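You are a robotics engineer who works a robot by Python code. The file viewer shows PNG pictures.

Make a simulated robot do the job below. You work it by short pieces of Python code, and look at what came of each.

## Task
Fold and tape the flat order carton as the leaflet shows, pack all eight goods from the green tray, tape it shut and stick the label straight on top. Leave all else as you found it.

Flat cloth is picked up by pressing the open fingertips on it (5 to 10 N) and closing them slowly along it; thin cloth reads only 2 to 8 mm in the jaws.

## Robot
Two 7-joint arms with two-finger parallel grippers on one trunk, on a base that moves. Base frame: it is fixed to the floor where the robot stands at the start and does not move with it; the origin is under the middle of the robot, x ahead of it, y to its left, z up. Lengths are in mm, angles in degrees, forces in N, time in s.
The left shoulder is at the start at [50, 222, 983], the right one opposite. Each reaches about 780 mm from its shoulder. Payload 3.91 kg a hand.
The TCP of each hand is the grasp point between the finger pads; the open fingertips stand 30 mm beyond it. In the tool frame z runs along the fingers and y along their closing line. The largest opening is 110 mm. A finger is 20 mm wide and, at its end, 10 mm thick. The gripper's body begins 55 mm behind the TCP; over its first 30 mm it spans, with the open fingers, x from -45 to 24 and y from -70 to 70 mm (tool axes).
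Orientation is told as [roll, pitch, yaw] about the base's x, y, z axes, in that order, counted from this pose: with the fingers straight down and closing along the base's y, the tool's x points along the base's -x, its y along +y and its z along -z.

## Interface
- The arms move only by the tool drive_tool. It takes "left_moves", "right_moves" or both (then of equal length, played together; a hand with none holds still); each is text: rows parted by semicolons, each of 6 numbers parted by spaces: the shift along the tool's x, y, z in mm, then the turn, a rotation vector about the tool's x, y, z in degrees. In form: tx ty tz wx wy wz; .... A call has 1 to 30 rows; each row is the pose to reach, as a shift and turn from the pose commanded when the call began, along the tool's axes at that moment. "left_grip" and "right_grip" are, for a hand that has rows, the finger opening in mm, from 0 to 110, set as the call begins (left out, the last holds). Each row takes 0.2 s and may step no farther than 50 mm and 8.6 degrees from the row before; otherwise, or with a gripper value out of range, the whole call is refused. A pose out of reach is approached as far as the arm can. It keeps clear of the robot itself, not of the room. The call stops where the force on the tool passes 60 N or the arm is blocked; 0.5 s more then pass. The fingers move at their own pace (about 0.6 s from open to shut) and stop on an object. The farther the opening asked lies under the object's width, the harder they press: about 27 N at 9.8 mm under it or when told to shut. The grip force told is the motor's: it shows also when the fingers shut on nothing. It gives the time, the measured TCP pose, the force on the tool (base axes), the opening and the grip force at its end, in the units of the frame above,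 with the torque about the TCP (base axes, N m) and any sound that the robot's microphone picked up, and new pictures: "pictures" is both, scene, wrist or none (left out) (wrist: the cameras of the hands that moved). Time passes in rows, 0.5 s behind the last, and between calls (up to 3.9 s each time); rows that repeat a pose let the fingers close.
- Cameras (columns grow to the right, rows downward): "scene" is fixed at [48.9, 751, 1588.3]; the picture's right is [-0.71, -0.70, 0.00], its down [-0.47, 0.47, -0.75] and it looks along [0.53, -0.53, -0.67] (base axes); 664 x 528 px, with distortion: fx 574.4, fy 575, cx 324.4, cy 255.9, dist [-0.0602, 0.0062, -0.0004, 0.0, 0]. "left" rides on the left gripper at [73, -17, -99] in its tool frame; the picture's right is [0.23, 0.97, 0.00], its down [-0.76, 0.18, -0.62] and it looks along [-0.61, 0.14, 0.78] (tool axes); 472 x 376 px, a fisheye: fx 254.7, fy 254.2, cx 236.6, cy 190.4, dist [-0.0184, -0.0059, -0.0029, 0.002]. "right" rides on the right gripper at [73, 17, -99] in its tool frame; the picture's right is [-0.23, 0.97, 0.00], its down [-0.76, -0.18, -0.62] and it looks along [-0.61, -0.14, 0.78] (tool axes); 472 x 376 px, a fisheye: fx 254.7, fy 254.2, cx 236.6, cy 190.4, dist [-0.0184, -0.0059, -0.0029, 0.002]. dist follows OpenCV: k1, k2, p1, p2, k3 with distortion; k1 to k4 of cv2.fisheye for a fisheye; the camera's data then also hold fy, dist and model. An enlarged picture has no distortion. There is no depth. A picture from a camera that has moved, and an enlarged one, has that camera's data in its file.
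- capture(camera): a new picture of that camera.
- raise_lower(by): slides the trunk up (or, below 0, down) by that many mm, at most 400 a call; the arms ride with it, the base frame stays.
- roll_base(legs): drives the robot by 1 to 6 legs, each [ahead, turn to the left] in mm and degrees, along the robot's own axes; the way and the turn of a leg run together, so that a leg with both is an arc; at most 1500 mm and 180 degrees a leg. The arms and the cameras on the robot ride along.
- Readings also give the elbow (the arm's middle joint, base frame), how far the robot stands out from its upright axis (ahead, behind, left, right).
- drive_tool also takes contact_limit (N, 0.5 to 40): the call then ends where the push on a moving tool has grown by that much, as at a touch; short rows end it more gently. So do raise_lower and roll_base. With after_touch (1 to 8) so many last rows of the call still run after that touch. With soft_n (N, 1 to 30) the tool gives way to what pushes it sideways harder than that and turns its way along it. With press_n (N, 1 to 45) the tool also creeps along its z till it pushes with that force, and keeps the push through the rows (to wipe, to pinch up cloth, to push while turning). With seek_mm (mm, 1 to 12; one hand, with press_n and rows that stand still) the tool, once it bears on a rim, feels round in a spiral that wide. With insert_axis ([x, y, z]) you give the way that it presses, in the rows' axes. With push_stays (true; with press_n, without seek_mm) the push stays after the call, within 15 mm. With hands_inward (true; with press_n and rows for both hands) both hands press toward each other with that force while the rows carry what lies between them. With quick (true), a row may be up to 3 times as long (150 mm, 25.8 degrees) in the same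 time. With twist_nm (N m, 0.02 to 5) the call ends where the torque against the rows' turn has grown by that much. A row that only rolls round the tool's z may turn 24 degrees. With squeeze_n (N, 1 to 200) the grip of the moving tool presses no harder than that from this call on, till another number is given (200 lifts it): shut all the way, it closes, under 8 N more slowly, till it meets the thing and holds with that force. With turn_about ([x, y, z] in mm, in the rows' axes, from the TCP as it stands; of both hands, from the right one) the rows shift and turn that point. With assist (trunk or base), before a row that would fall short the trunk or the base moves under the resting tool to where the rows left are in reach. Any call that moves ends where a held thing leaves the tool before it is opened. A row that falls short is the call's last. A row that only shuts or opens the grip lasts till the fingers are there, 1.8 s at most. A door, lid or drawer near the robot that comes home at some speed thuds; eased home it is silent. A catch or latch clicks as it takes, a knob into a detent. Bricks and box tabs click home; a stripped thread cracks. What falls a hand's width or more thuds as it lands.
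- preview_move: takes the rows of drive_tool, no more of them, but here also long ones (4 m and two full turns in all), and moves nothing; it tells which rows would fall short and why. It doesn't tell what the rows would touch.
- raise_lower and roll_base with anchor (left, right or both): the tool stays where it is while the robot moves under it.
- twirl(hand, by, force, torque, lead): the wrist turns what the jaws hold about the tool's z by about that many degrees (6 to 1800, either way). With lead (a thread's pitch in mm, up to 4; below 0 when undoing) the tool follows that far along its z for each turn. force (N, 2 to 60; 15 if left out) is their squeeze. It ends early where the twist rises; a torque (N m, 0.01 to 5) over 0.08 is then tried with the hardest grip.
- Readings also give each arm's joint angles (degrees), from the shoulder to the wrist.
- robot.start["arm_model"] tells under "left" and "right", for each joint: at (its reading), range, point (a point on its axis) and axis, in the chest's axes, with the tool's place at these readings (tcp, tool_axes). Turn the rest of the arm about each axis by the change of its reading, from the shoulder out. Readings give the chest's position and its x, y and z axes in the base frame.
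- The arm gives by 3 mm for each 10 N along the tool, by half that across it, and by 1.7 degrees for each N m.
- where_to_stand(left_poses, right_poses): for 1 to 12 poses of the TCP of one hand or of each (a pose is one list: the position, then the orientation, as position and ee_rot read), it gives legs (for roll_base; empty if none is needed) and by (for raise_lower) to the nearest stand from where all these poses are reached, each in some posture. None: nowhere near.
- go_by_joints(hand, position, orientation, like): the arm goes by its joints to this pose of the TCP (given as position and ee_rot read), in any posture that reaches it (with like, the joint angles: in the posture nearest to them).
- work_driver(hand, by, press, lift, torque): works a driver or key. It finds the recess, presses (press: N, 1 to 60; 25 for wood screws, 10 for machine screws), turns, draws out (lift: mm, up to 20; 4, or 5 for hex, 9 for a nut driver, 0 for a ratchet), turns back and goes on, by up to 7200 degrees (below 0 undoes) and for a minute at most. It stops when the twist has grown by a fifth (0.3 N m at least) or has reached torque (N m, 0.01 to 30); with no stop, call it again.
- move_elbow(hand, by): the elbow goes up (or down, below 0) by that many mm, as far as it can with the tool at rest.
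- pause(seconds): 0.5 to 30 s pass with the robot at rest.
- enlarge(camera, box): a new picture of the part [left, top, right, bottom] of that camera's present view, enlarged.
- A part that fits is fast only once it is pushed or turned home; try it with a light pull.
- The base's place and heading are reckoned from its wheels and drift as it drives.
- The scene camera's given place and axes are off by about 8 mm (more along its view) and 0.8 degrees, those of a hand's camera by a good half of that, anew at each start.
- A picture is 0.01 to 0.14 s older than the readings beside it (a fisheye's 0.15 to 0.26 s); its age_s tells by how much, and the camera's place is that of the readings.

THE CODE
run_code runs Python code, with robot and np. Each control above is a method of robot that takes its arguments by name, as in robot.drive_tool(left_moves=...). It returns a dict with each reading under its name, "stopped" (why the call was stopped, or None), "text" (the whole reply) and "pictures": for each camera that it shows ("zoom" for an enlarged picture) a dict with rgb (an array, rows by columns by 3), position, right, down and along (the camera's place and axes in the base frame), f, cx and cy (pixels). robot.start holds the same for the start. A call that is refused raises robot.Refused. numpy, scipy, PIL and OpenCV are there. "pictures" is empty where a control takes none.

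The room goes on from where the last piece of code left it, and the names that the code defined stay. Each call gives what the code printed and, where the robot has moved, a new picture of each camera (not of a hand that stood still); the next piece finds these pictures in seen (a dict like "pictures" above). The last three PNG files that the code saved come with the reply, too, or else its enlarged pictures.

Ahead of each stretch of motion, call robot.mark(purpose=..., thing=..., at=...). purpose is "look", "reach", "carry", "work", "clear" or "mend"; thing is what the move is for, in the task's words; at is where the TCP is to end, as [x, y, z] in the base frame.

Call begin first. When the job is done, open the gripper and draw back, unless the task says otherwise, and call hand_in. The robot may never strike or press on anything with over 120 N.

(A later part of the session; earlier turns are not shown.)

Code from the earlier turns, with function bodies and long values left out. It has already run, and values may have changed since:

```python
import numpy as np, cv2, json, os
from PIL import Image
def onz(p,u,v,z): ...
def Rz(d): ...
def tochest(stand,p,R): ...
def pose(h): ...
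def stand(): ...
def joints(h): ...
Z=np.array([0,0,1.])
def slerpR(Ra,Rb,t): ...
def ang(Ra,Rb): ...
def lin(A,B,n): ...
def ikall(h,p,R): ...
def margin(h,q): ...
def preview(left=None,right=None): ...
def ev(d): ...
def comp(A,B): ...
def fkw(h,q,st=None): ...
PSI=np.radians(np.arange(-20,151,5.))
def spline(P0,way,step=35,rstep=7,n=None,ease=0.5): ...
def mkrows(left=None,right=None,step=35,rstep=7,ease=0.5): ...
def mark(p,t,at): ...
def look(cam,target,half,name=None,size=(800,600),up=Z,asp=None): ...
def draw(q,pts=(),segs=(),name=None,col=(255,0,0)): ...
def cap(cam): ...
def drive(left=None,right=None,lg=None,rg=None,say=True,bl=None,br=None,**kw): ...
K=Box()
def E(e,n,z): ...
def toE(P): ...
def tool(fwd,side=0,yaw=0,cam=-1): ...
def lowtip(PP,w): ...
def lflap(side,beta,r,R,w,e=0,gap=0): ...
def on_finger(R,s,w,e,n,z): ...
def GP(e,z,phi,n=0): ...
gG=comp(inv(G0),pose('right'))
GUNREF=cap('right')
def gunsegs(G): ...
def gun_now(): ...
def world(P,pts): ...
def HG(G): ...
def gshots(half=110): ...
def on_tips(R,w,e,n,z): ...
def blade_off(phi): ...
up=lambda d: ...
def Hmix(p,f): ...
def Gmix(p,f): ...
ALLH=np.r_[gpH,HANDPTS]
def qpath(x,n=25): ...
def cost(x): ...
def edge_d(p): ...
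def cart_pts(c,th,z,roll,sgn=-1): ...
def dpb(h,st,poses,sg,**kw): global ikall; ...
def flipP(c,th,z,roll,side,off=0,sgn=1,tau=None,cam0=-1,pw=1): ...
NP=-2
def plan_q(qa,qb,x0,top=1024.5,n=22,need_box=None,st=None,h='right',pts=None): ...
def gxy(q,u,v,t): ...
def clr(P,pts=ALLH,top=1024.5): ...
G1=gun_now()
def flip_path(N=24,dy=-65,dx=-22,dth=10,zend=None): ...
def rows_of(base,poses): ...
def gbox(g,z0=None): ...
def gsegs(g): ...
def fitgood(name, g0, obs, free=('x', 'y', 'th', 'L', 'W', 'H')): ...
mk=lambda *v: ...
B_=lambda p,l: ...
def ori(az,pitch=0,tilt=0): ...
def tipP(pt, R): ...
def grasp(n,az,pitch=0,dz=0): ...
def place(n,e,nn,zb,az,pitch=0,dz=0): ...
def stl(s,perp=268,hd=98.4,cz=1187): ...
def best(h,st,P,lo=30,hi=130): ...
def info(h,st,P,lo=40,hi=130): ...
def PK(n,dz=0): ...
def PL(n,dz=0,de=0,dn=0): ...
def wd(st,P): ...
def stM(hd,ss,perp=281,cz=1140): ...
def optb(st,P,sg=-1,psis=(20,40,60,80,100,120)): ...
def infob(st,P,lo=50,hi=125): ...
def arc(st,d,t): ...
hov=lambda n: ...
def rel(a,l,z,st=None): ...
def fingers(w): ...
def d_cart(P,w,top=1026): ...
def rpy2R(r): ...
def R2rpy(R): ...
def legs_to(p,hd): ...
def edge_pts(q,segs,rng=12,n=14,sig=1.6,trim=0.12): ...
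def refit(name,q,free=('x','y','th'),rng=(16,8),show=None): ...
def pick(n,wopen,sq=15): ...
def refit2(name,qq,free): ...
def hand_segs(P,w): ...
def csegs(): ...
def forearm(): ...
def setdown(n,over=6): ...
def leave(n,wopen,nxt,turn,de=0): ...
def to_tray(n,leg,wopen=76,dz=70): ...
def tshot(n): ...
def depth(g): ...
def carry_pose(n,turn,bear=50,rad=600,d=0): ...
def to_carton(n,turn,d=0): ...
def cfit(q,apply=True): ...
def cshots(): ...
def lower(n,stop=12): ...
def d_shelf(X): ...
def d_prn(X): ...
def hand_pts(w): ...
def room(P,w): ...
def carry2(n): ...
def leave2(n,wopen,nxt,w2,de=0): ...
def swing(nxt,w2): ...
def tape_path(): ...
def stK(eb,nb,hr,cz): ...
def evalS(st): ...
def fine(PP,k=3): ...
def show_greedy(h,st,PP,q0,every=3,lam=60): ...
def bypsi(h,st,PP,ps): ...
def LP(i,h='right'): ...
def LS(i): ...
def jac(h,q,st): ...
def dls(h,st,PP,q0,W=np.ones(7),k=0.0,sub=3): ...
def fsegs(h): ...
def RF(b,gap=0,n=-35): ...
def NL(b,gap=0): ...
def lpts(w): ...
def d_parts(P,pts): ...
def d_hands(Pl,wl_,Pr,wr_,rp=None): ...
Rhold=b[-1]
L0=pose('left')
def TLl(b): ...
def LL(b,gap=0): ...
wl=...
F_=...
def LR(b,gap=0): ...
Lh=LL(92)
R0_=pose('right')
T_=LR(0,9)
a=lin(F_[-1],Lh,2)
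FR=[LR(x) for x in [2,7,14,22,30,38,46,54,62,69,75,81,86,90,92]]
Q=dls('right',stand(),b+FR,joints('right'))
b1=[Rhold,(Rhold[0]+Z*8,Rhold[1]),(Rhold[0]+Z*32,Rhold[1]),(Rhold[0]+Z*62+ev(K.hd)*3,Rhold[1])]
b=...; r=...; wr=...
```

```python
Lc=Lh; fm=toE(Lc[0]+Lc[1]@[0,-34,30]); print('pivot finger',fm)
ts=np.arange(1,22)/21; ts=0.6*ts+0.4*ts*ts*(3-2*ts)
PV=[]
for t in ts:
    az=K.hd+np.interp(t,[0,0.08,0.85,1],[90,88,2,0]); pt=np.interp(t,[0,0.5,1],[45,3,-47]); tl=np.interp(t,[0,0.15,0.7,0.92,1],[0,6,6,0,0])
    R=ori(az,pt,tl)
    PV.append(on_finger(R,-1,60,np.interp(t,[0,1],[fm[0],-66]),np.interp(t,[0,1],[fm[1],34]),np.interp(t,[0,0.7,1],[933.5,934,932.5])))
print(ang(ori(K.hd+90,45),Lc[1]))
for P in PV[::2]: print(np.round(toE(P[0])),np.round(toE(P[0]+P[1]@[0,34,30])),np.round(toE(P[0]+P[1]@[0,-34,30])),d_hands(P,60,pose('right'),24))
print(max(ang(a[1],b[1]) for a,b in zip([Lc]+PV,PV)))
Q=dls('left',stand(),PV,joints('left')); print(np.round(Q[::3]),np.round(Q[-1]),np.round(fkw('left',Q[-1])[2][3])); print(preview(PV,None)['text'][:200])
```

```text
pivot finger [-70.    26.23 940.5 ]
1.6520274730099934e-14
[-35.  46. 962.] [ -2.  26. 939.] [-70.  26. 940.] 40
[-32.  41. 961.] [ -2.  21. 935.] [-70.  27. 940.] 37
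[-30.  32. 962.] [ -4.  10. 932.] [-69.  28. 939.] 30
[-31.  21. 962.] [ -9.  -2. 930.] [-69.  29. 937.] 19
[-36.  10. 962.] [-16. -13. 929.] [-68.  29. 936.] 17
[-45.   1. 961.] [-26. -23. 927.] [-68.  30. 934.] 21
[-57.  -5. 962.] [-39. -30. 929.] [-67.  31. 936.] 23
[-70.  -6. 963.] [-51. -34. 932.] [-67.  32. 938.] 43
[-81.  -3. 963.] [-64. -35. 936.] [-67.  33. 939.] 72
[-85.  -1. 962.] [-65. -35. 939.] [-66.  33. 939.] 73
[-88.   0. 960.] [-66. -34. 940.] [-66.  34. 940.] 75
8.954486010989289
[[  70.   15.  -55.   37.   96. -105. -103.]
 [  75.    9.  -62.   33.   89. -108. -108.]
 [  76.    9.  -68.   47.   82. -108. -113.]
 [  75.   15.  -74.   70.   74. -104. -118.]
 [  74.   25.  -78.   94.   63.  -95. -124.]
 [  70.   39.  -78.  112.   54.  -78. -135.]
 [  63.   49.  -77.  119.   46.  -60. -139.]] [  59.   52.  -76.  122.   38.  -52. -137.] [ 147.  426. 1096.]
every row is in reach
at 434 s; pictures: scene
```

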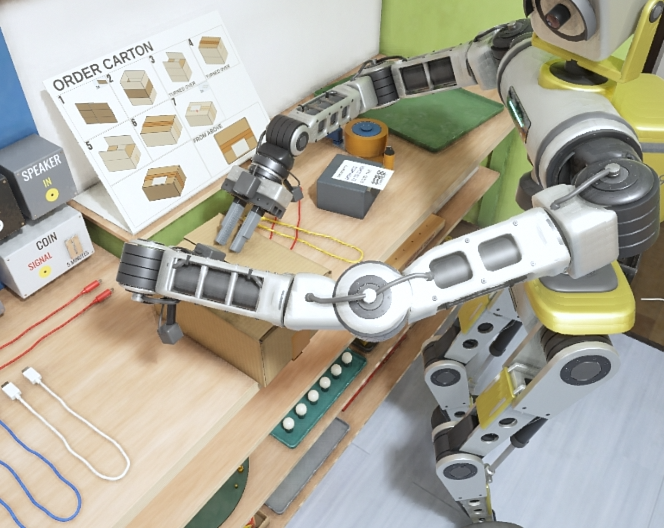

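```python
from scipy.spatial import cKDTree
def boxpts(x0,x1,y0,y1,z0,z1,st=8):
    g=lambda a,b:np.linspace(a,b,max(2,int(abs(b-a)/st)+1)); X=np.array(np.meshgrid(g(x0,x1),g(y0,y1),g(z0,z1))).reshape(3,-1).T
    return X
def dense(h,w):
    s=1 if h=='right' else -1
    B=[boxpts(-22,24,-57,57,-115,-55),boxpts(-45,-20,-22,22,-97,-55),boxpts(62,105,s*-3,s*37,-128,-86),boxpts(-40,40,-40,40,-230,-115),boxpts(30,70,s*5,s*28,-140,-118)]
    for t in (1,-1): B+=[boxpts(-10,10,t*w/2,t*(w/2+10),0,30),boxpts(-10,10,t*w/2,t*(w/2+17),-58,0)]
    return np.concatenate(B)
def dd(A,B): return round(float(cKDTree(B).query(A)[0].min()))
ts=np.arange(1,25)/24; ts=0.7*ts+0.3*ts*ts*(3-2*ts)
PV=[]
for t in ts:
    az=K.hd+np.interp(t,[0,0.05,0.88,1],[90,88,2,0]); pt=np.interp(t,[0,0.45,1],[45,0,-47]); tl=-np.interp(t,[0,0.15,0.68,0.92,1],[0,7,7,0,0])
    R=ori(az,pt,tl)
    PV.append(on_finger(R,-1,60,np.interp(t,[0,1],[fm[0],-66]),np.interp(t,[0,1],[fm[1],34]),np.interp(t,[0,0.7,1],[933.5,934,932.5])))
RH=world(pose('right'),dense('right',24))
for P in PV[1::2]: print(np.round(toE(P[0])),np.round(toE(P[0]+P[1]@[0,34,30])),np.round(toE(P[0]+P[1]@[0,-34,30])),dd(world(P,dense('left',60)),RH))
print(max(ang(a[1],b[1]) for a,b in zip([Lc]+PV,PV)))
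Q=dls('left',stand(),PV,joints('left')); print(np.round(Q[::3]),np.round(Q[-1]),np.round(fkw('left',Q[-1])[2][3])); print(preview(PV,None)['text'][:200])
```

```text
[-36.  43. 965.] [ -2.  23. 944.] [-70.  27. 940.] 36
[-36.  37. 969.] [ -3.  14. 947.] [-69.  27. 939.] 29
[-37.  29. 970.] [ -6.   5. 946.] [-69.  28. 938.] 26
[-39.  20. 970.] [-10.  -4. 945.] [-69.  29. 937.] 27
[-43.  12. 969.] [-16. -13. 943.] [-68.  29. 935.] 26
[-50.   6. 969.] [-23. -21. 943.] [-68.  30. 935.] 31
[-57.   2. 970.] [-32. -27. 945.] [-68.  31. 937.] 38
[-66.  -1. 970.] [-42. -31. 946.] [-67.  32. 938.] 48
[-74.  -2. 967.] [-52. -34. 943.] [-67.  32. 939.] 57
[-81.  -1. 965.] [-62. -35. 941.] [-67.  33. 939.] 67
[-86.  -1. 962.] [-65. -34. 939.] [-66.  34. 939.] 71
[-88.   0. 960.] [-66. -34. 940.] [-66.  34. 940.] 73
6.404122854533775
[[  69.   17.  -54.   42.   96. -103. -103.]
 [  69.   19.  -57.   54.   91. -101. -105.]
 [  71.   20.  -62.   64.   84. -100. -109.]
 [  71.   23.  -66.   79.   76.  -97. -113.]
 [  69.   28.  -69.   93.   68.  -91. -119.]
 [  67.   35.  -70.  105.   61.  -83. -127.]
 [  64.   43.  -72.  115.   53.  -72. -136.]
 [  59.   49.  -73.  120.   44.  -60. -140.]] [  55.   51.  -72.  122.   38.  -54. -139.] [ 145.  422. 1085.]
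every row is in reach
at 434 s; pictures: scene
```

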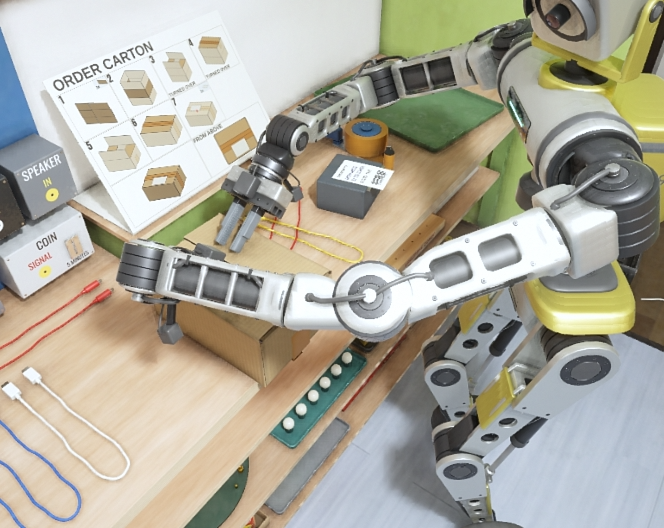

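```python
Rc=(FR[-1][0]-Z*2,FR[-1][1])
mark('work','long top flaps, held shut across the seam',PV[-1][0]); r=drive(PV,[Rc],bl=Lc,br=FR[-1]); Lcmd=PV[-1]
print(lowtip([pose('left')],60),lowtip([pose('right')],24))
s=look('scene',E(-20,0,940),210,size=(1000,800)); Image.fromarray(s['rgb']).save('z1.png')
ql=look('left',E(-20,0,936),170,up=ev(K.hd),size=(800,900))
TOPS=lambda z=935.5:[(E(-126.5,0,z),E(126.5,0,z)),(E(-137,94,z),E(130,94,z)),(E(-130,-94,z),E(137,-94,z)),(E(-137,94,z),E(-130,-94,z)),(E(130,94,z),E(137,-94,z))]
draw(ql,segs=TOPS(),name='z2.png')
```

```text
t 439.1 stopped: None | base [290.3, -51.0, 43.1] chest z 1193.0
  l [554.9, 344.4, 965.0] [0.0, 46.9, -171.6] F [-0.4, 0.1, 3.8] T [0.12, -0.03, -0.01] w 59.9 g 0.1 q [56, 52, -72, 123, 39, -54, -139]
  r [687.2, 315.8, 959.7] [-0.5, -52.6, 98.8] F [0.3, -0.6, 4.8] T [0.08, 0.05, 0.01] w 23.9 g 0.1 q [60, 31, -72, 93, 63, -41, 2]
  > left joints allow a turn about the tool's z of: [100.0, -270.0]
  > right joints allow a turn about the tool's z of: [210.0, -360.0]
[[-72, 40, 937]] [[17, -30, 933]]
at 439 s; pictures: scene, left, z1.png, z2.png
```

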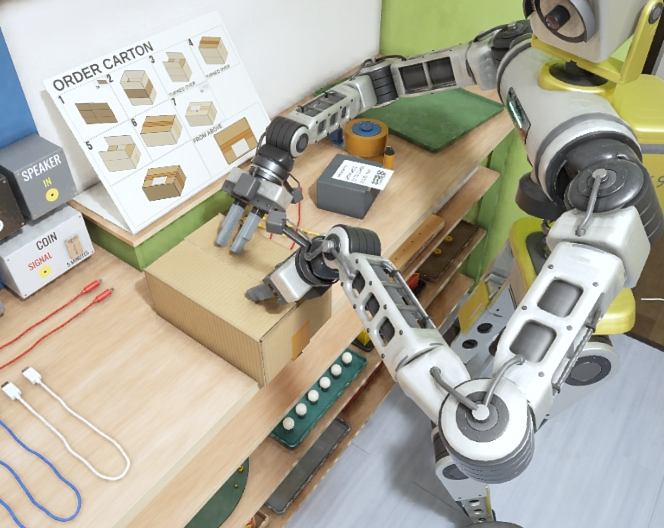

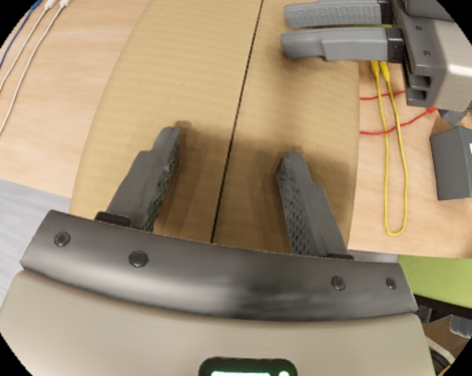

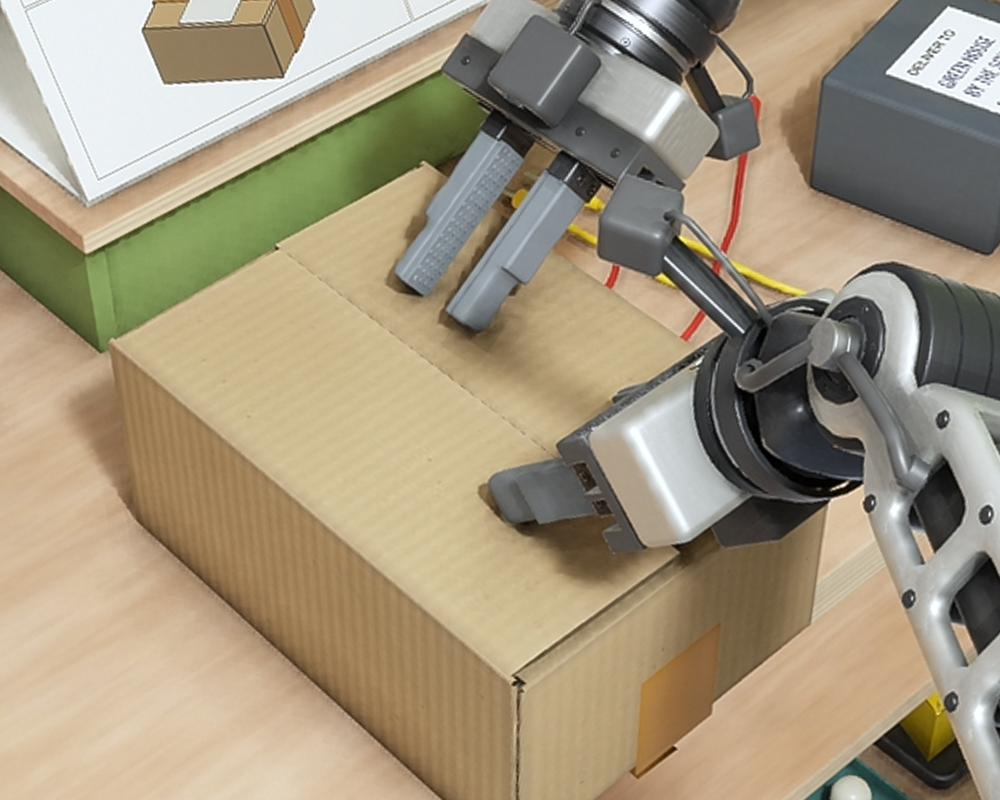

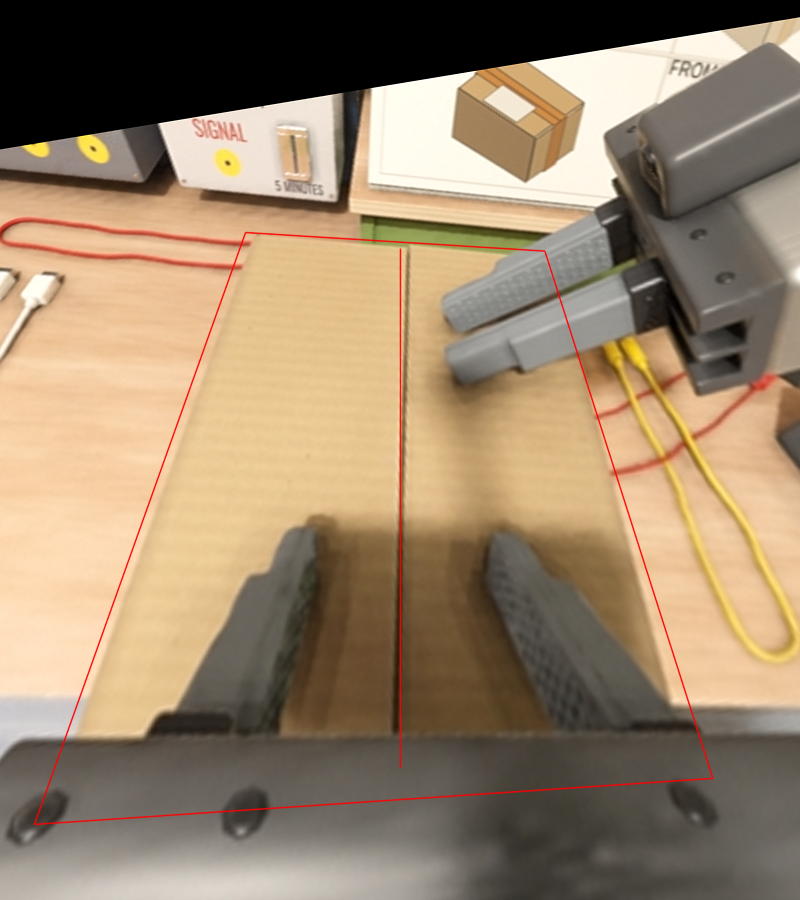

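```python
for u,v in [(408,250),(403,480),(396,725)]: print('left cam seam',np.round(toE(onz(ql,u,v,936)),1))
for u,v in [(278,249),(550,447)]: print('scene seam',np.round(toE(onz(s,u,v,936)),1))
qr=look('right',E(40,0,940),150,size=(1100,500)); draw(qr,segs=TOPS(),name='z2.png')
sg=look('scene',G1[0]+140*G1[1][:,0]+30*G1[1][:,1],190,size=(1000,700)); draw(sg,segs=gunsegs(G1),name='z1.png')
HG1=comp(G1,gG); print(HG1[0],R2rpy(HG1[1]))
Rpre=(HG1[0]-80*HG1[1][:,2],HG1[1]); P0=pose('right')
wr=[(P0[0]+Z*30-ev(K.hd+90)*14,P0[1]),(np.array([760,170,1025.]),slerpR(P0[1],Rpre[1],0.25)),(np.array([860,-60,1015.]),slerpR(P0[1],Rpre[1],0.8)),Rpre]
b=spline(P0,wr,44,7.8,ease=0.5); print(len(b),preview(None,b)['text'][:100]); print([room(P,56) for P in b[::2]])
Q=dls('right',stand(),b+lin(Rpre,HG1,3),joints('right')); print(np.round(Q[::3]),np.round(Q[-1]),np.round(fkw('right',Q[-1])[2][3]))
```

```text
left cam seam [124.5  -4.9 936. ]
left cam seam [-34.2  -1.2 936. ]
left cam seam [-116.5    1.2  936. ]
scene seam [126.2   1.7 936. ]
scene seam [-51.9   1.5 936. ]
[ 932.7 -184.   862.2] [  0.  -15.    7.7]
19 every row is in reach
[[147, 144, 162, 130], [150, 137, 166, 157], [134, 122, 148, 171], [116, 127, 128, 172], [104, 118, 110, 169], [95, 109, 96, 165], [102, 105, 86, 161], [95, 95, 83, 147], [114, 98, 80, 115], [146, 121, 104, 88]]
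[[ 62.  33. -71.  96.  64. -43.   4.]
 [ 63.  45. -67. 108.  64. -49.  14.]
 [ 62.  62. -63. 118.  66. -58.  30.]
 [ 62.  75. -61. 122.  70. -66.  44.]
 [ 61.  86. -60. 120.  75. -73.  51.]
 [ 57.  94. -64. 112.  77. -69.  50.]
 [ 53.  96. -69. 104.  78. -63.  49.]
 [ 48.  87. -75.  93.  74. -53.  48.]] [ 48.  87. -75.  93.  74. -53.  48.] [ 702. -374. 1174.]
at 439 s; pictures: scene, z2.png, z1.png
```

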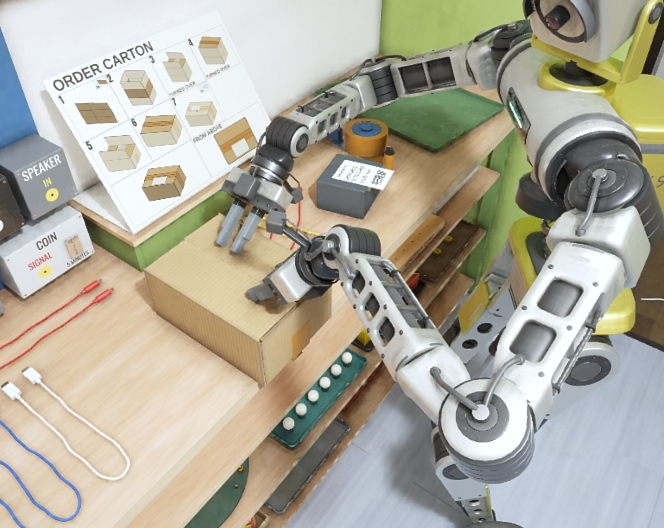

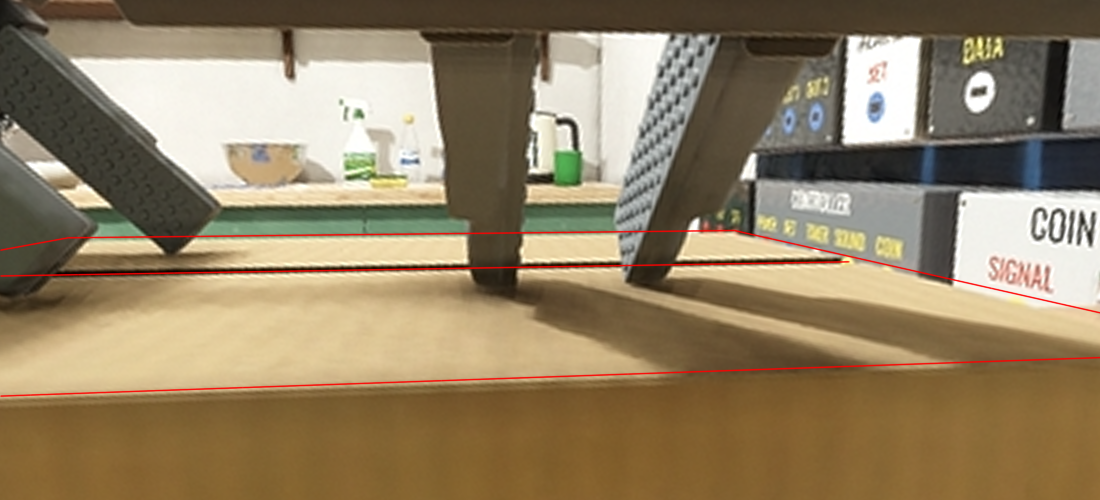

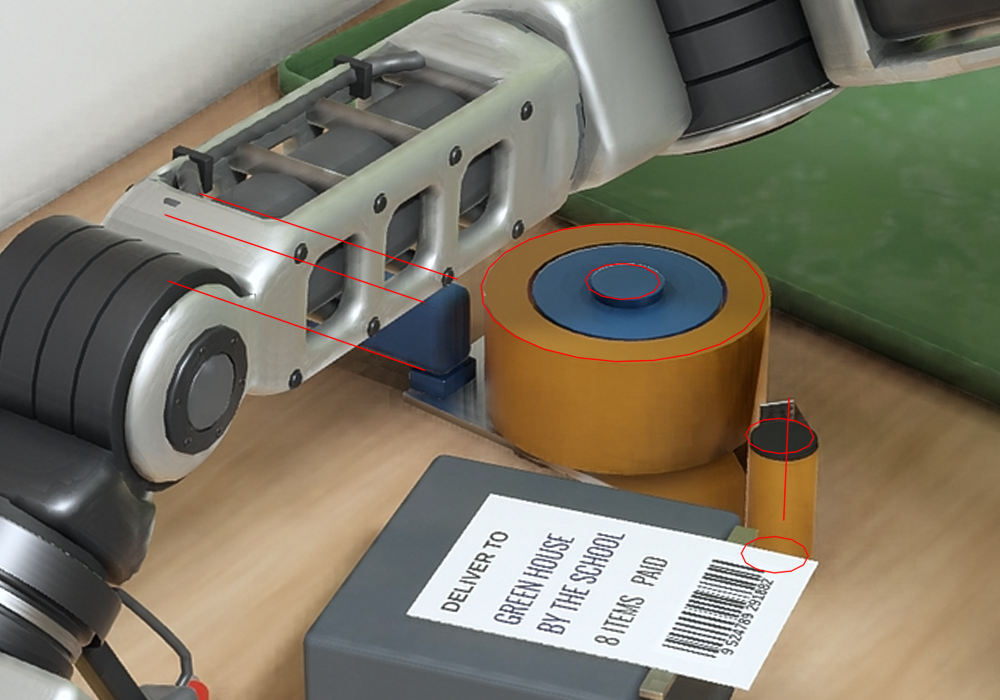

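```python
Lcmd2=(Lcmd[0]-Z*5,Lcmd[1]); a=lin(Lcmd,Lcmd2,2)
b=[Rc]+spline(Rc,wr,44,7.8,ease=0.5)
mark('reach','tape gun',HG1[0]); r=drive(a,b,rg=56,bl=Lcmd,br=Rc); Lcmd=Lcmd2
K.c=E(0,-2,0); K.hd=7.7
print(lowtip([pose('left')],60))
qg=look('right',G1[0]+130*G1[1][:,0]+30*G1[1][:,1],200,up=ev(8),size=(900,1000)); draw(qg,segs=gunsegs(G1),name='z1.png')
sg=look('scene',G1[0]+140*G1[1][:,0]+30*G1[1][:,1]+Z*20,190,size=(1000,700)); draw(sg,segs=gunsegs(G1)+fsegs('right'),name='z2.png')
```

```text
t 444.4 stopped: None | base [290.3, -51.0, 43.1] chest z 1191.6
  l [553.7, 344.7, 962.1] [0.2, 47.4, -171.5] F [-0.1, -0.7, 10.5] T [0.09, -0.16, 0.0] w 59.9 g 0.2 q [56, 52, -72, 122, 39, -54, -139]
  r [911.5, -186.2, 938.4] [0.0, -15.4, 7.7] F [0.4, 0.3, 0.0] T [-0.01, 0.02, -0.02] w 55.6 g 0.0 q [49, 96, -66, 104, 78, -63, 49]
  > left joints allow a turn about the tool's z of: [100.0, -270.0]
  > right joints allow a turn about the tool's z of: [120.0, -220.0]
[[-74, 42, 934]]
at 444 s; pictures: scene, right, z1.png, z2.png
```

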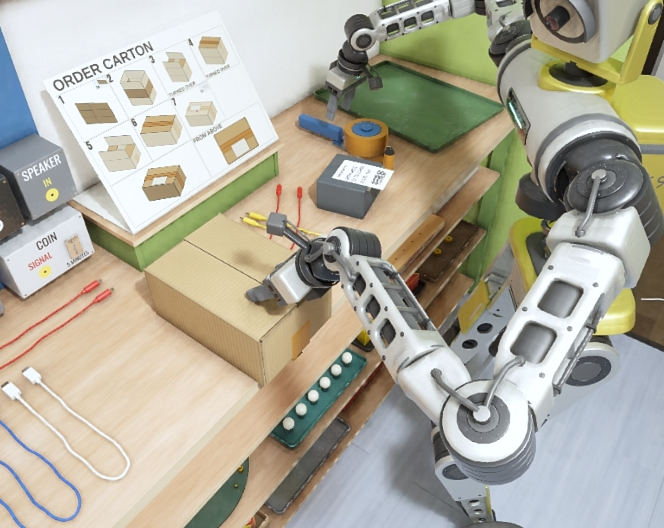

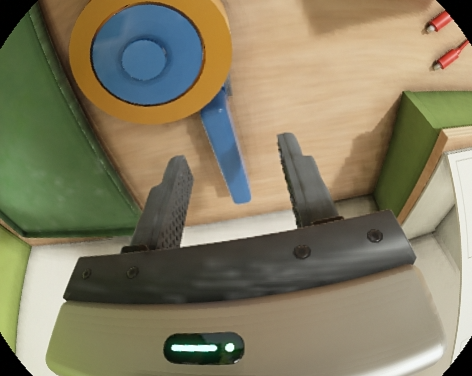

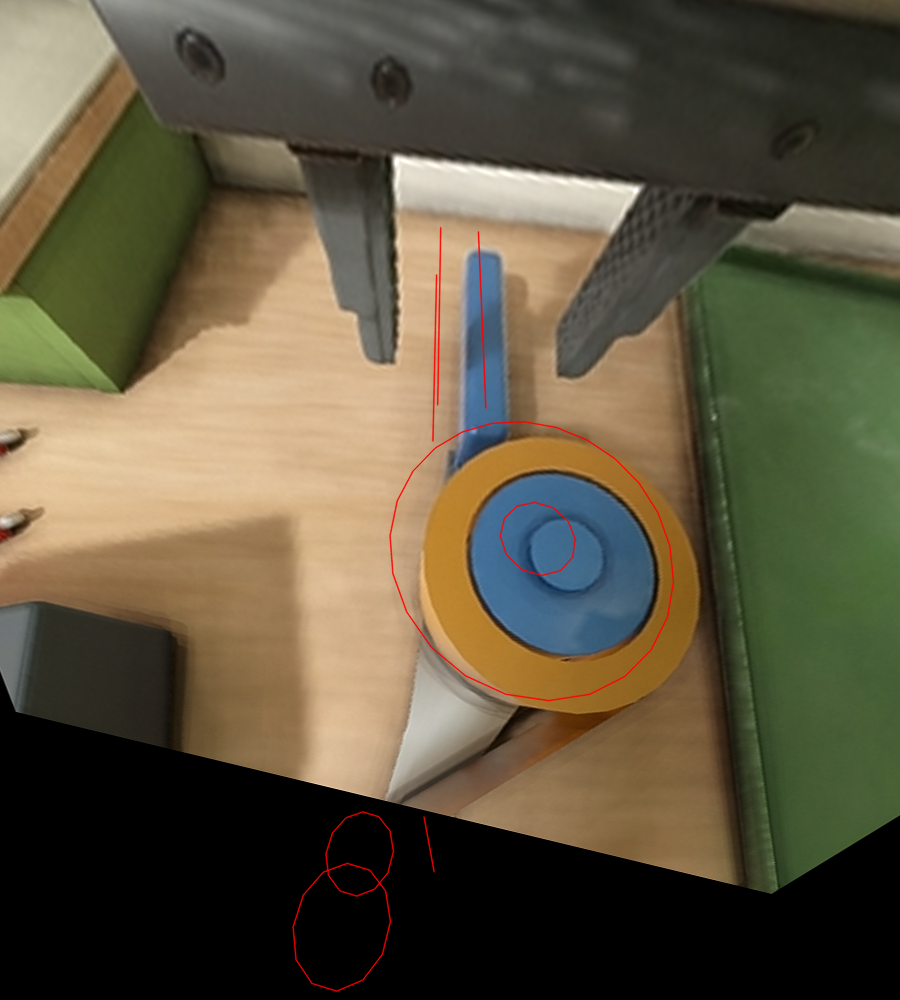

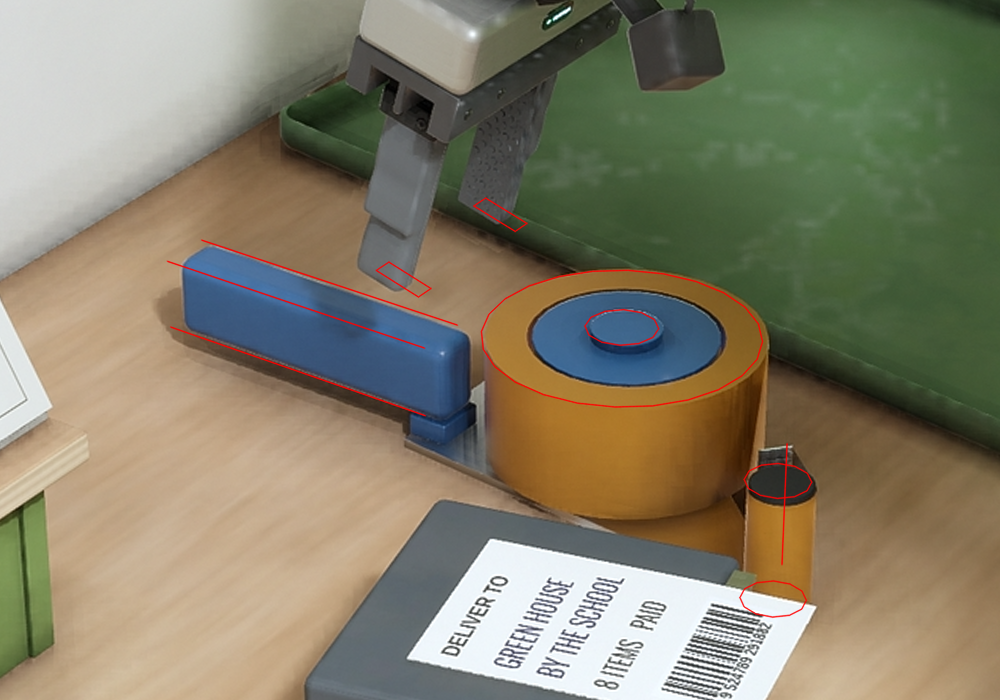

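```python
gl=lambda X: np.round(G1[1].T@(X-G1[0]),1)
print('hub',gl(onz(qg,567,554,G1[0][2]+28)))
print('roll rim',[gl(onz(qg,u,v,G1[0][2]+24)) for u,v in [(423,565),(699,590),(550,437),(575,712)]])
for u,v in [(467,260),(502,260),(461,425),(508,425),(484,251)]: print('handle',gl(onz(qg,u,v,G1[0][2]+14)))
P=pose('right')
for (u,v),s_ in (((385,281),1),((487,213),-1)): 
    c=P[0]+P[1]@[0,s_*32,30]; print('finger real-model',np.round(onz(sg,u,v,c[2])-c,1), 'alt',np.round(onz(sg,u,v,c[2])-(P[0]+P[1]@[0,-s_*32,30]),1))
print(GUNREF.keys() if isinstance(GUNREF,dict) else type(GUNREF))
```

```text
hub [ 97.9  69.2 -28.3]
roll rim [array([ 93.3,  17.8, -24.2]), array([ 87. , 119.9, -24.4]), array([150.1,  69.6, -24.4]), array([ 47.1,  67.3, -24.2])]
handle [270.4  37.7 -14.5]
handle [273.4  57.7 -14.6]
handle [160.3  33.3 -14.3]
handle [161.9  54.7 -14.4]
handle [279.5  47.6 -14.6]
finger real-model [3.9 5.5 0. ] alt [-4.6 68.9  0. ]
finger real-model [4.3 2.8 0. ] alt [ 12.9 -60.6   0. ]
dict_keys(['position', 'right', 'down', 'along', 'f', 'cx', 'cy', 'fy', 'dist', 'model', 'age_s', 'rgb', 'cam', 'Rraw', 'praw', 'Rview'])
at 444 s; pictures: none, as the robot has not moved
```

```python
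Rn=Rz(-1.5)@G1[1]; hubW=G1[0]+G1[1]@[104-4.5,59+9.5,0]
G2=(hubW-Rn@[104,59,0],Rn); G2=(np.r_[G2[0][:2],852.3],G2[1]); HG2=comp(G2,gG); print(HG2[0],R2rpy(HG2[1]))
P0=pose('right'); b=spline(P0,[(HG2[0]-42*HG2[1][:,2],HG2[1]),HG2],n=5)
r=drive(None,b,rg=46,say=False); print(r['stopped'],r['right_contact_force'],np.round(pose('right')[0]-HG2[0],1))
if not r['stopped'] and np.linalg.norm(r['right_contact_force'])<4:
    r=drive(None,[HG2],rg=0,br=HG2,squeeze_n=200)
    Gn=gun_now(); qg=look('right',Gn[0]+90*Gn[1][:,0]+30*Gn[1][:,1],150,up=ev(8),size=(900,900)); draw(qg,segs=gunsegs(Gn),name='z1.png')
    c=cap('right'); print(GUNREF['rgb'].shape,c['rgb'].shape)
    Image.fromarray(GUNREF['rgb']).save('z2.png')
```

```text
[ 930.48 -195.82  861.74] [  0.  -15.    6.2]
None [0.1, -0.1, 0.5] [-0.3 -2.7  0.3]
t 446.6 stopped: None | base [290.3, -51.0, 43.1] chest z 1191.6
  l [553.6, 344.8, 962.1] [0.1, 47.3, -171.6] F [0.3, -0.3, 9.5] T [0.04, -0.13, -0.05] w 59.9 g 0.1 q [56, 52, -72, 122, 39, -54, -139]
  r [930.1, -198.4, 862.4] [0.0, -14.7, 6.0] F [-1.3, -0.4, -1.2] T [-0.06, 0.04, -0.1] w 21.8 g 27.1 q [44, 88, -70, 93, 75, -53, 49]
  > left_mean force: [-0.08, -0.21, 9.66]
  > right_mean force: [-0.49, 0.16, 0.37]
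  > right joints allow a turn about the tool's z of: [120.0, -220.0]
(376, 472, 3) (376, 472, 3)
at 447 s; pictures: scene, right, z1.png, z2.png
```

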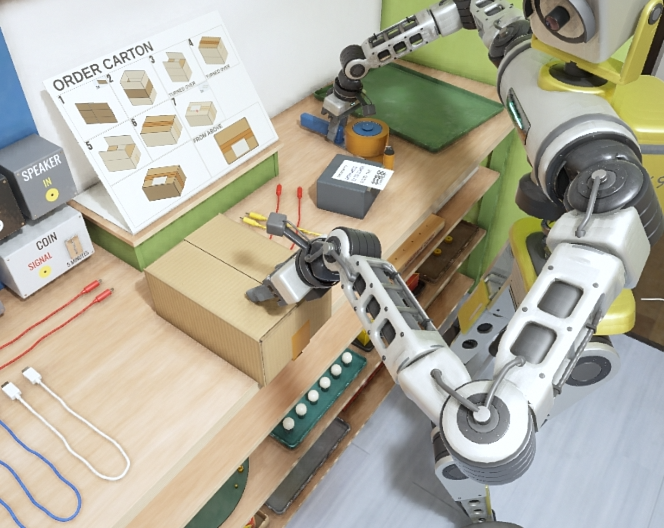

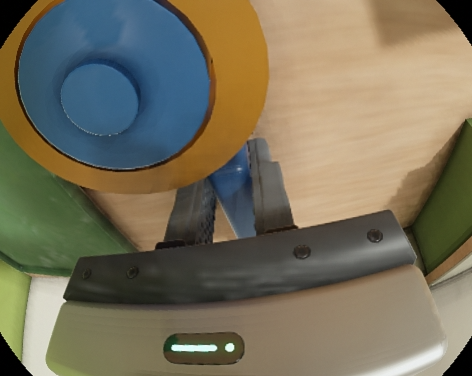

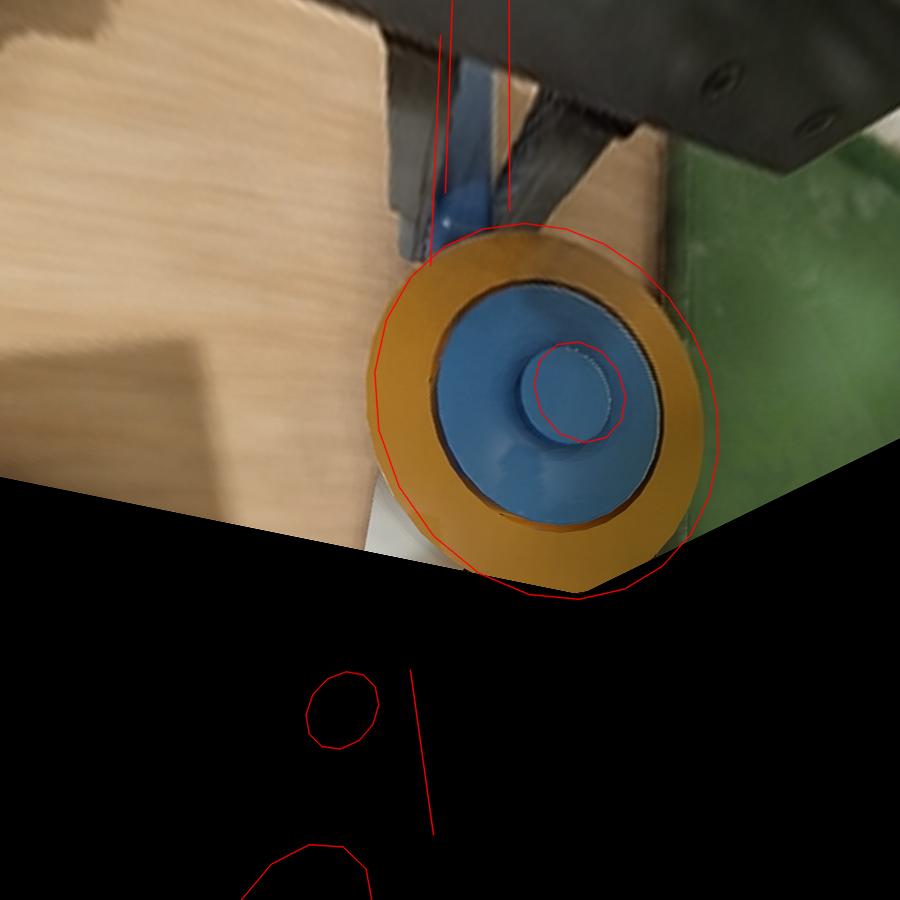

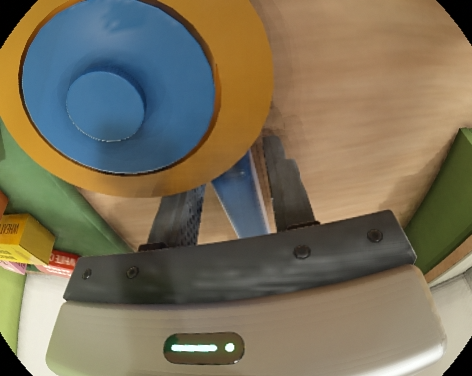

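```python
ZC=935.6; HGnow=pose('right'); G2=gun_now()
def sol(h,P,psi,sg=1,st=None):
    st=st or stand(); q,el=ikall(h,*tochest(st,*P)); ps=np.round(np.degrees(np.tile(PSI,4))); m=margin(h,q)
    ks=[k for k in range(len(q)) if ps[k]==psi and q[k,5]*sg>0 and q[k,0]>0]; k=max(ks,key=lambda k:m[k]); return q[k]
Pup=(HGnow[0]+Z*45,HGnow[1]); qa=dls('right',stand(),lin(HGnow,Pup,2),joints('right'))[-1]
Pb=HG(GP(154,975,80,NP)); qb=sol('right',Pb,115); print(np.round(qa),np.round(qb),clr(Pb,top=ZC),clr(HG(GP(152,ZC-48,85,NP)),top=ZC))
x0=[qa+(qb-qa)*t for t in (0.25,0.5,0.75)]
PP,Q=plan_q(qa,qb,x0,top=ZC,n=24)
print('steps',max(np.linalg.norm(a[0]-b[0]) for a,b in zip(PP,PP[1:])),max(ang(a[1],b[1]) for a,b in zip(PP,PP[1:])))
Qs=dls('right',stand(),fine(PP,2),qa); print(np.round(Qs[::6]),np.round(Qs[-1]))
```

```text
[ 47.  93. -67.  97.  78. -59.  47.] [  95.   27. -118.   66.   73.   42.   21.] [ 69.39 192.36  32.35 143.18] [ 18.96 131.39   6.05  55.65]
[ 930. -198.  907.] [  36. -550.  899.] [ 89.  66. 424.  50.] [ 47.  93. -67.  97.  78. -59.  47.]
[ 983. -184.  970.] [  96. -539.  930.] [ 89.  69. 430.  80.] [ 54.  93. -65.  94.  77. -55.  45.]
[1024. -175. 1039.] [ 148. -530.  970.] [ 98.  86. 420. 120.] [ 61.  94. -63.  91.  76. -51.  43.]
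[1051. -167. 1108.] [ 191. -520. 1016.] [ 96. 129. 416. 166.] [ 67.  93. -62.  89.  75. -47.  42.]
[1065. -154. 1173.] [ 222. -502. 1063.] [ 83. 179. 414. 215.] [ 73.  93. -60.  88.  75. -43.  41.]
[1065. -129. 1230.] [ 239. -473. 1109.] [ 70. 225. 406. 264.] [ 79.  91. -60.  88.  76. -39.  40.]
[1050.  -85. 1279.] [ 239. -426. 1150.] [ 67. 266. 385. 308.] [ 83.  88. -60.  90.  77. -34.  40.]
[1018.  -23. 1317.] [ 217. -364. 1184.] [ 49. 294. 351. 345.] [ 87.  83. -61.  93.  79. -29.  41.]
[ 970.   45. 1342.] [ 177. -299. 1208.] [ 88. 310. 318. 372.] [ 89.  78. -62.  96.  81. -24.  42.]
[ 913.  108. 1354.] [ 125. -240. 1219.] [132. 319. 295. 385.] [ 91.  72. -65. 100.  83. -19.  42.]
[ 858.  162. 1353.] [  74. -193. 1218.] [174. 328. 278. 385.] [ 92.  66. -68. 102.  85. -13.  42.]
[ 818.  204. 1340.] [  39. -158. 1203.] [200. 318. 257. 371.] [ 93.  61. -72. 103.  85.  -8.  41.]
[ 802.  238. 1315.] [  32. -129. 1175.] [196. 301. 227. 342.] [ 92.  56. -76. 101.  84.  -4.  39.]
[ 812.  265. 1280.] [  55. -106. 1132.] [161. 279. 183. 299.] [ 92.  52. -82.  97.  81.   0.  36.]
[ 838.  283. 1237.] [  99.  -95. 1079.] [107. 254. 129. 244.] [ 91.  49. -87.  90.  78.   4.  31.]
[ 871.  292. 1191.] [ 152.  -98. 1024.] [ 46. 234.  75. 188.] [ 90.  46. -93.  83.  74.   8.  27.]
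[ 901.  294. 1149.] [ 205. -111.  976.] [  4. 208.  74. 138.] [ 89.  44. -98.  76.  70.  12.  23.]
[ 921.  294. 1118.] [ 246. -126.  942.] [  1. 195. 105. 104.] [  88.   42. -103.   70.   67.   16.   19.]
[ 927.  298. 1102.] [ 268. -129.  925.] [  1. 183. 126.  87.] [  88.   39. -107.   66.   66.   20.   17.]
[ 917.  308. 1099.] [ 271. -117.  922.] [  1. 177. 124.  84.] [  89.   37. -110.   64.   66.   24.   16.]
[ 896.  322. 1105.] [258. -93. 928.] [  1. 176. 107.  91.] [  90.   35. -112.   63.   66.   28.   16.]
[ 867.  338. 1118.] [232. -62. 940.] [  0. 178.  82. 104.] [  91.   32. -114.   63.   68.   33.   17.]
[ 833.  353. 1136.] [196. -31. 956.] [ 25. 183.  52. 123.] [  93.   29. -116.   65.   70.   37.   19.]
[ 797.  364. 1154.] [154.  -2. 975.] [ 69. 192.  32. 143.] [  95.   27. -118.   66.   73.   42.   21.]
steps 87.13904492664045 12.802537743546438
[[ 47.  93. -67.  97.  78. -59.  47.]
 [ 59.  94. -54.  89.  76. -47.  42.]
 [ 69.  87. -45.  90.  76. -35.  40.]
 [ 74.  68. -42. 100.  80. -26.  39.]
 [ 72.  49. -48. 101.  82. -18.  30.]
 [ 64.  40. -52.  83.  96. -13. -17.]
 [ 54.  30. -37.  66. 107. -23. -69.]
 [ 52.  20. -29.  63. 115. -32. -87.]] [ 52.  13. -27.  66. 120. -36. -87.]
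at 447 s; pictures: none, as the robot has not moved
```

```python
LHW=world(pose('left'),dense('left',60)); LT=cKDTree(LHW)
def clr5(P): return np.r_[clr(P,top=ZC),LT.query(world(P,ALLH))[0].min()]
def jline(qa,qb,n=13): return [fkw('right',qa+(qb-qa)*t)[:2] for t in np.linspace(0,1,n)]
res=[]
for dz in (70,120):
  for dx in (0,-60,-120):
    for dy in (0,60):
      Pa=(HGnow[0]+np.array([dx,dy,dz]),HGnow[1]); qa=dls('right',stand(),[Pup]+lin(Pup,Pa,3),joints('right'),sub=2)[-1]
      for e,z,f,n in [(150,990,78,-2),(120,1000,70,-40),(100,1000,70,-100),(130,1010,65,-100),(60,1010,60,-120),(110,1020,75,-160)]:
        Pb=HG(GP(e,z,f,n)); qb=sol('right',Pb,115); J=jline(qa,qb); C=np.array([clr5(P) for P in J]).min(0)
        res.append((min(C[0],C[1]+0,C[2],C[3],C[4]),dz,dx,dy,e,z,f,n,np.round(C),np.round(qa),np.round(qb)))
res.sort(key=lambda r:-r[0])
for r_ in res[:14]: print(*r_[1:])
```

```text
120 -120 60 60 1010 60 -120 [ 38.   2.  38.  80. 118.] [ 51. 100. -61. 129.  75. -74.  71.] [ 114.   50. -130.  120.   96.   39.  -34.]
120 -60 60 110 1020 75 -160 [  3.   1.  70.  78. 187.] [ 53.  94. -60. 115.  76. -76.  61.] [ 122.   54. -140.  108.   79.   44.    5.]
120 -60 60 60 1010 60 -120 [  0.   1.  38.  73. 124.] [ 53.  94. -60. 115.  76. -76.  61.] [ 114.   50. -130.  120.   96.   39.  -34.]
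120 -120 60 110 1020 75 -160 [ 27.   0.  70.  78. 175.] [ 51. 100. -61. 129.  75. -74.  71.] [ 122.   54. -140.  108.   79.   44.    5.]
120 0 60 110 1020 75 -160 [  2.  -2.  70.  76. 196.] [ 55.  87. -58. 100.  76. -78.  51.] [ 122.   54. -140.  108.   79.   44.    5.]
120 -60 60 130 1010 65 -100 [  0.  -3.  30.  68. 180.] [ 53.  94. -60. 115.  76. -76.  61.] [ 111.   46. -128.  101.   80.   41.   -7.]
120 -60 60 100 1000 70 -100 [  4.  -4.  23.  71. 150.] [ 53.  94. -60. 115.  76. -76.  61.] [ 110.   46. -128.  104.   86.   41.   -9.]
120 0 60 60 1010 60 -120 [  0.  -4.  39.  69. 128.] [ 55.  87. -58. 100.  76. -78.  51.] [ 114.   50. -130.  120.   96.   39.  -34.]
120 -120 60 100 1000 70 -100 [ 29.  -5.  22.  73. 141.] [ 51. 100. -61. 129.  75. -74.  71.] [ 110.   46. -128.  104.   86.   41.   -9.]
120 -120 60 130 1010 65 -100 [ 24.  -5.  28.  73. 166.] [ 51. 100. -61. 129.  75. -74.  71.] [ 111.   46. -128.  101.   80.   41.   -7.]
120 -60 60 120 1000 70 -40 [  5.  -5.  -7.  65. 153.] [ 53.  94. -60. 115.  76. -76.  61.] [ 103.   36. -121.   90.   84.   39.   -4.]
120 -60 60 150 990 78 -2 [  0.  -7.  -3.  51. 176.] [ 53.  94. -60. 115.  76. -76.  61.] [  97.   28. -118.   70.   75.   40.   18.]
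120 0 60 100 1000 70 -100 [  1.  -8.  25.  66. 159.] [ 55.  87. -58. 100.  76. -78.  51.] [ 110.   46. -128.  104.   86.   41.   -9.]
120 0 60 130 1010 65 -100 [  1. -10.  33.  64. 183.] [ 55.  87. -58. 100.  76. -78.  51.] [ 111.   46. -128.  101.   80.   41.   -7.]
at 447 s; pictures: none, as the robot has not moved
```

```python
res=[]
for e,z,f,n in [(140,1000,76,-10),(110,1020,70,-30),(150,985,80,-2)]:
  Pb=HG(GP(e,z,f,n)); qb=sol('right',Pb,112); 
  for s_ in (0.5,0.65,0.8,0.95):
    for pm in ([830,0,1120],[780,60,1170],[780,160,1190],[800,220,1210],[740,120,1220]):
      Pa=(np.array(pm,float),slerpR(HGnow[1],Pb[1],s_)); b=spline(HGnow,[Pup,Pa],n=10,ease=0)
      qa=dls('right',stand(),b,joints('right'),sub=2)[-1]
      J=jline(qa,qb); C=np.array([clr5(P) for P in J[:-1]]).min(0); C1=np.array([clr5(P) for P in b[3:]]).min(0)
      L_=sum(np.linalg.norm(a[0]-b_[0]) for a,b_ in zip(J,J[1:])); A_=sum(ang(a[1],b_[1]) for a,b_ in zip(J,J[1:]))
      res.append((min(C.min(),C1.min()),e,z,f,n,s_,pm,np.round(C),np.round(C1),round(L_),round(A_),np.round(qa)))
res.sort(key=lambda r:-r[0])
for r_ in res[:16]: print(*r_[1:])
```

```text
Traceback (most recent call last):
  File "code241", line 4, in <module>
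    Pb=HG(GP(e,z,f,n)); qb=sol('right',Pb,112);
                           ~~~^^^^^^^^^^^^^^^^
  File "code239", line 5, in sol
    ks=[k for k in range(len(q)) if ps[k]==psi and q[k,5]*sg>0 and q[k,0]>0]; k=max(ks,key=lambda k:m[k]); return q[k]
                                                                                ~~~^^^^^^^^^^^^^^^^^^^^^^
ValueError: max() iterable argument is empty
at 447 s; pictures: none, as the robot has not moved
```

```python
res=[]
for e,z,f,n in [(140,1000,76,-10),(110,1020,70,-30),(150,985,80,-2)]:
  Pb=HG(GP(e,z,f,n)); qb=sol('right',Pb,115); 
  for s_ in (0.5,0.65,0.8,0.95):
    for pm in ([830,0,1120],[780,60,1170],[780,160,1190],[800,220,1210],[740,120,1220]):
      Pa=(np.array(pm,float),slerpR(HGnow[1],Pb[1],s_)); b=spline(HGnow,[Pup,Pa],n=10,ease=0)
      qa=dls('right',stand(),b,joints('right'),sub=2)[-1]
      J=jline(qa,qb); C=np.array([clr5(P) for P in J[:-1]]).min(0); C1=np.array([clr5(P) for P in b[3:]]).min(0)
      L_=sum(np.linalg.norm(a[0]-b_[0]) for a,b_ in zip(J,J[1:])); A_=sum(ang(a[1],b_[1]) for a,b_ in zip(J,J[1:]))
      res.append((min(C.min(),C1.min()),e,z,f,n,s_,pm,np.round(C),np.round(C1),round(L_),round(A_),np.round(qa)))
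res.sort(key=lambda r:-r[0])
for r_ in res[:16]: print(*r_[1:])
```

```text
110 1020 70 -30 0.95 [740, 120, 1220] [133. 113.  73. 176. 162.] [ 66. 114. 155. 182. 240.] 223 20 [ 150.   74. -159.  125.   57.   26.   24.]
110 1020 70 -30 0.8 [740, 120, 1220] [158. 147.  61. 177. 112.] [ 59. 101. 178. 169. 240.] 217 41 [ 68.  83. -61. 134.  31. -11.  57.]
110 1020 70 -30 0.65 [740, 120, 1220] [162. 159.  60. 176.  93.] [ 57.  96. 200. 165. 233.] 231 62 [ 67.  75. -48. 138.  49. -44.  55.]
110 1020 70 -30 0.5 [740, 120, 1220] [166. 181.  57. 173.  78.] [ 60.  98. 217. 169. 226.] 270 85 [ 73.  61. -43. 136.  57. -77.  62.]
140 1000 76 -10 0.95 [740, 120, 1220] [ 50.  72.  56. 150. 189.] [ 65. 112. 154. 180. 230.] 314 34 [ 113.   92. -113.  128.  103.   -9.  -26.]
110 1020 70 -30 0.65 [780, 60, 1170] [142.  90.  50. 163. 130.] [ 55.  83. 238. 146. 301.] 275 56 [ 69.  96. -66. 137.  46. -18.  54.]
110 1020 70 -30 0.5 [780, 60, 1170] [153. 113.  52. 168. 108.] [ 48.  80. 249. 144. 290.] 278 79 [ 65.  87. -49. 139.  59. -50.  58.]
110 1020 70 -30 0.65 [780, 160, 1190] [146. 147.  46. 162.  90.] [ 44.  88. 155. 158. 222.] 212 59 [ 63.  67. -51. 128.  43. -40.  50.]
110 1020 70 -30 0.8 [780, 160, 1190] [128. 128.  50. 166. 115.] [ 44.  94. 134. 163. 229.] 189 38 [ 63.  73. -61. 122.  35.  -9.  45.]
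110 1020 70 -30 0.5 [780, 160, 1190] [161. 167.  44. 159.  77.] [ 45.  91. 171. 162. 208.] 242 82 [ 69.  57. -48. 126.  49. -70.  57.]
140 1000 76 -10 0.5 [740, 120, 1220] [114. 188.  41. 157.  81.] [ 60.  99. 217. 170. 220.] 280 79 [ 74.  61. -43. 135.  58. -77.  64.]
110 1020 70 -30 0.8 [780, 60, 1170] [ 41.  83.  85. 158. 190.] [ 62.  80. 220. 156. 301.] 447 72 [ 185.   99. -185.  129.  148.  -10.  -70.]
140 1000 76 -10 0.65 [740, 120, 1220] [110. 166.  40. 156. 100.] [ 58.  97. 199. 166. 224.] 251 59 [ 67.  75. -48. 138.  51. -45.  58.]
110 1020 70 -30 0.65 [830, 0, 1120] [ 56.  43.  64. 121. 175.] [ 51.  40. 285. 118. 374.] 363 47 [ 118.  103. -120.  127.  109.  -15.  -23.]
140 1000 76 -10 0.8 [740, 120, 1220] [107. 152.  38. 154. 121.] [ 58. 100. 177. 168. 229.] 247 40 [ 68.  83. -61. 134.  32. -13.  61.]
110 1020 70 -30 0.5 [830, 0, 1120] [ 94.  59.  38. 136. 147.] [ 45.  63. 291. 122. 366.] 359 73 [ 63. 103. -64. 133.  64. -24.  44.]
at 447 s; pictures: none, as the robot has not moved
```

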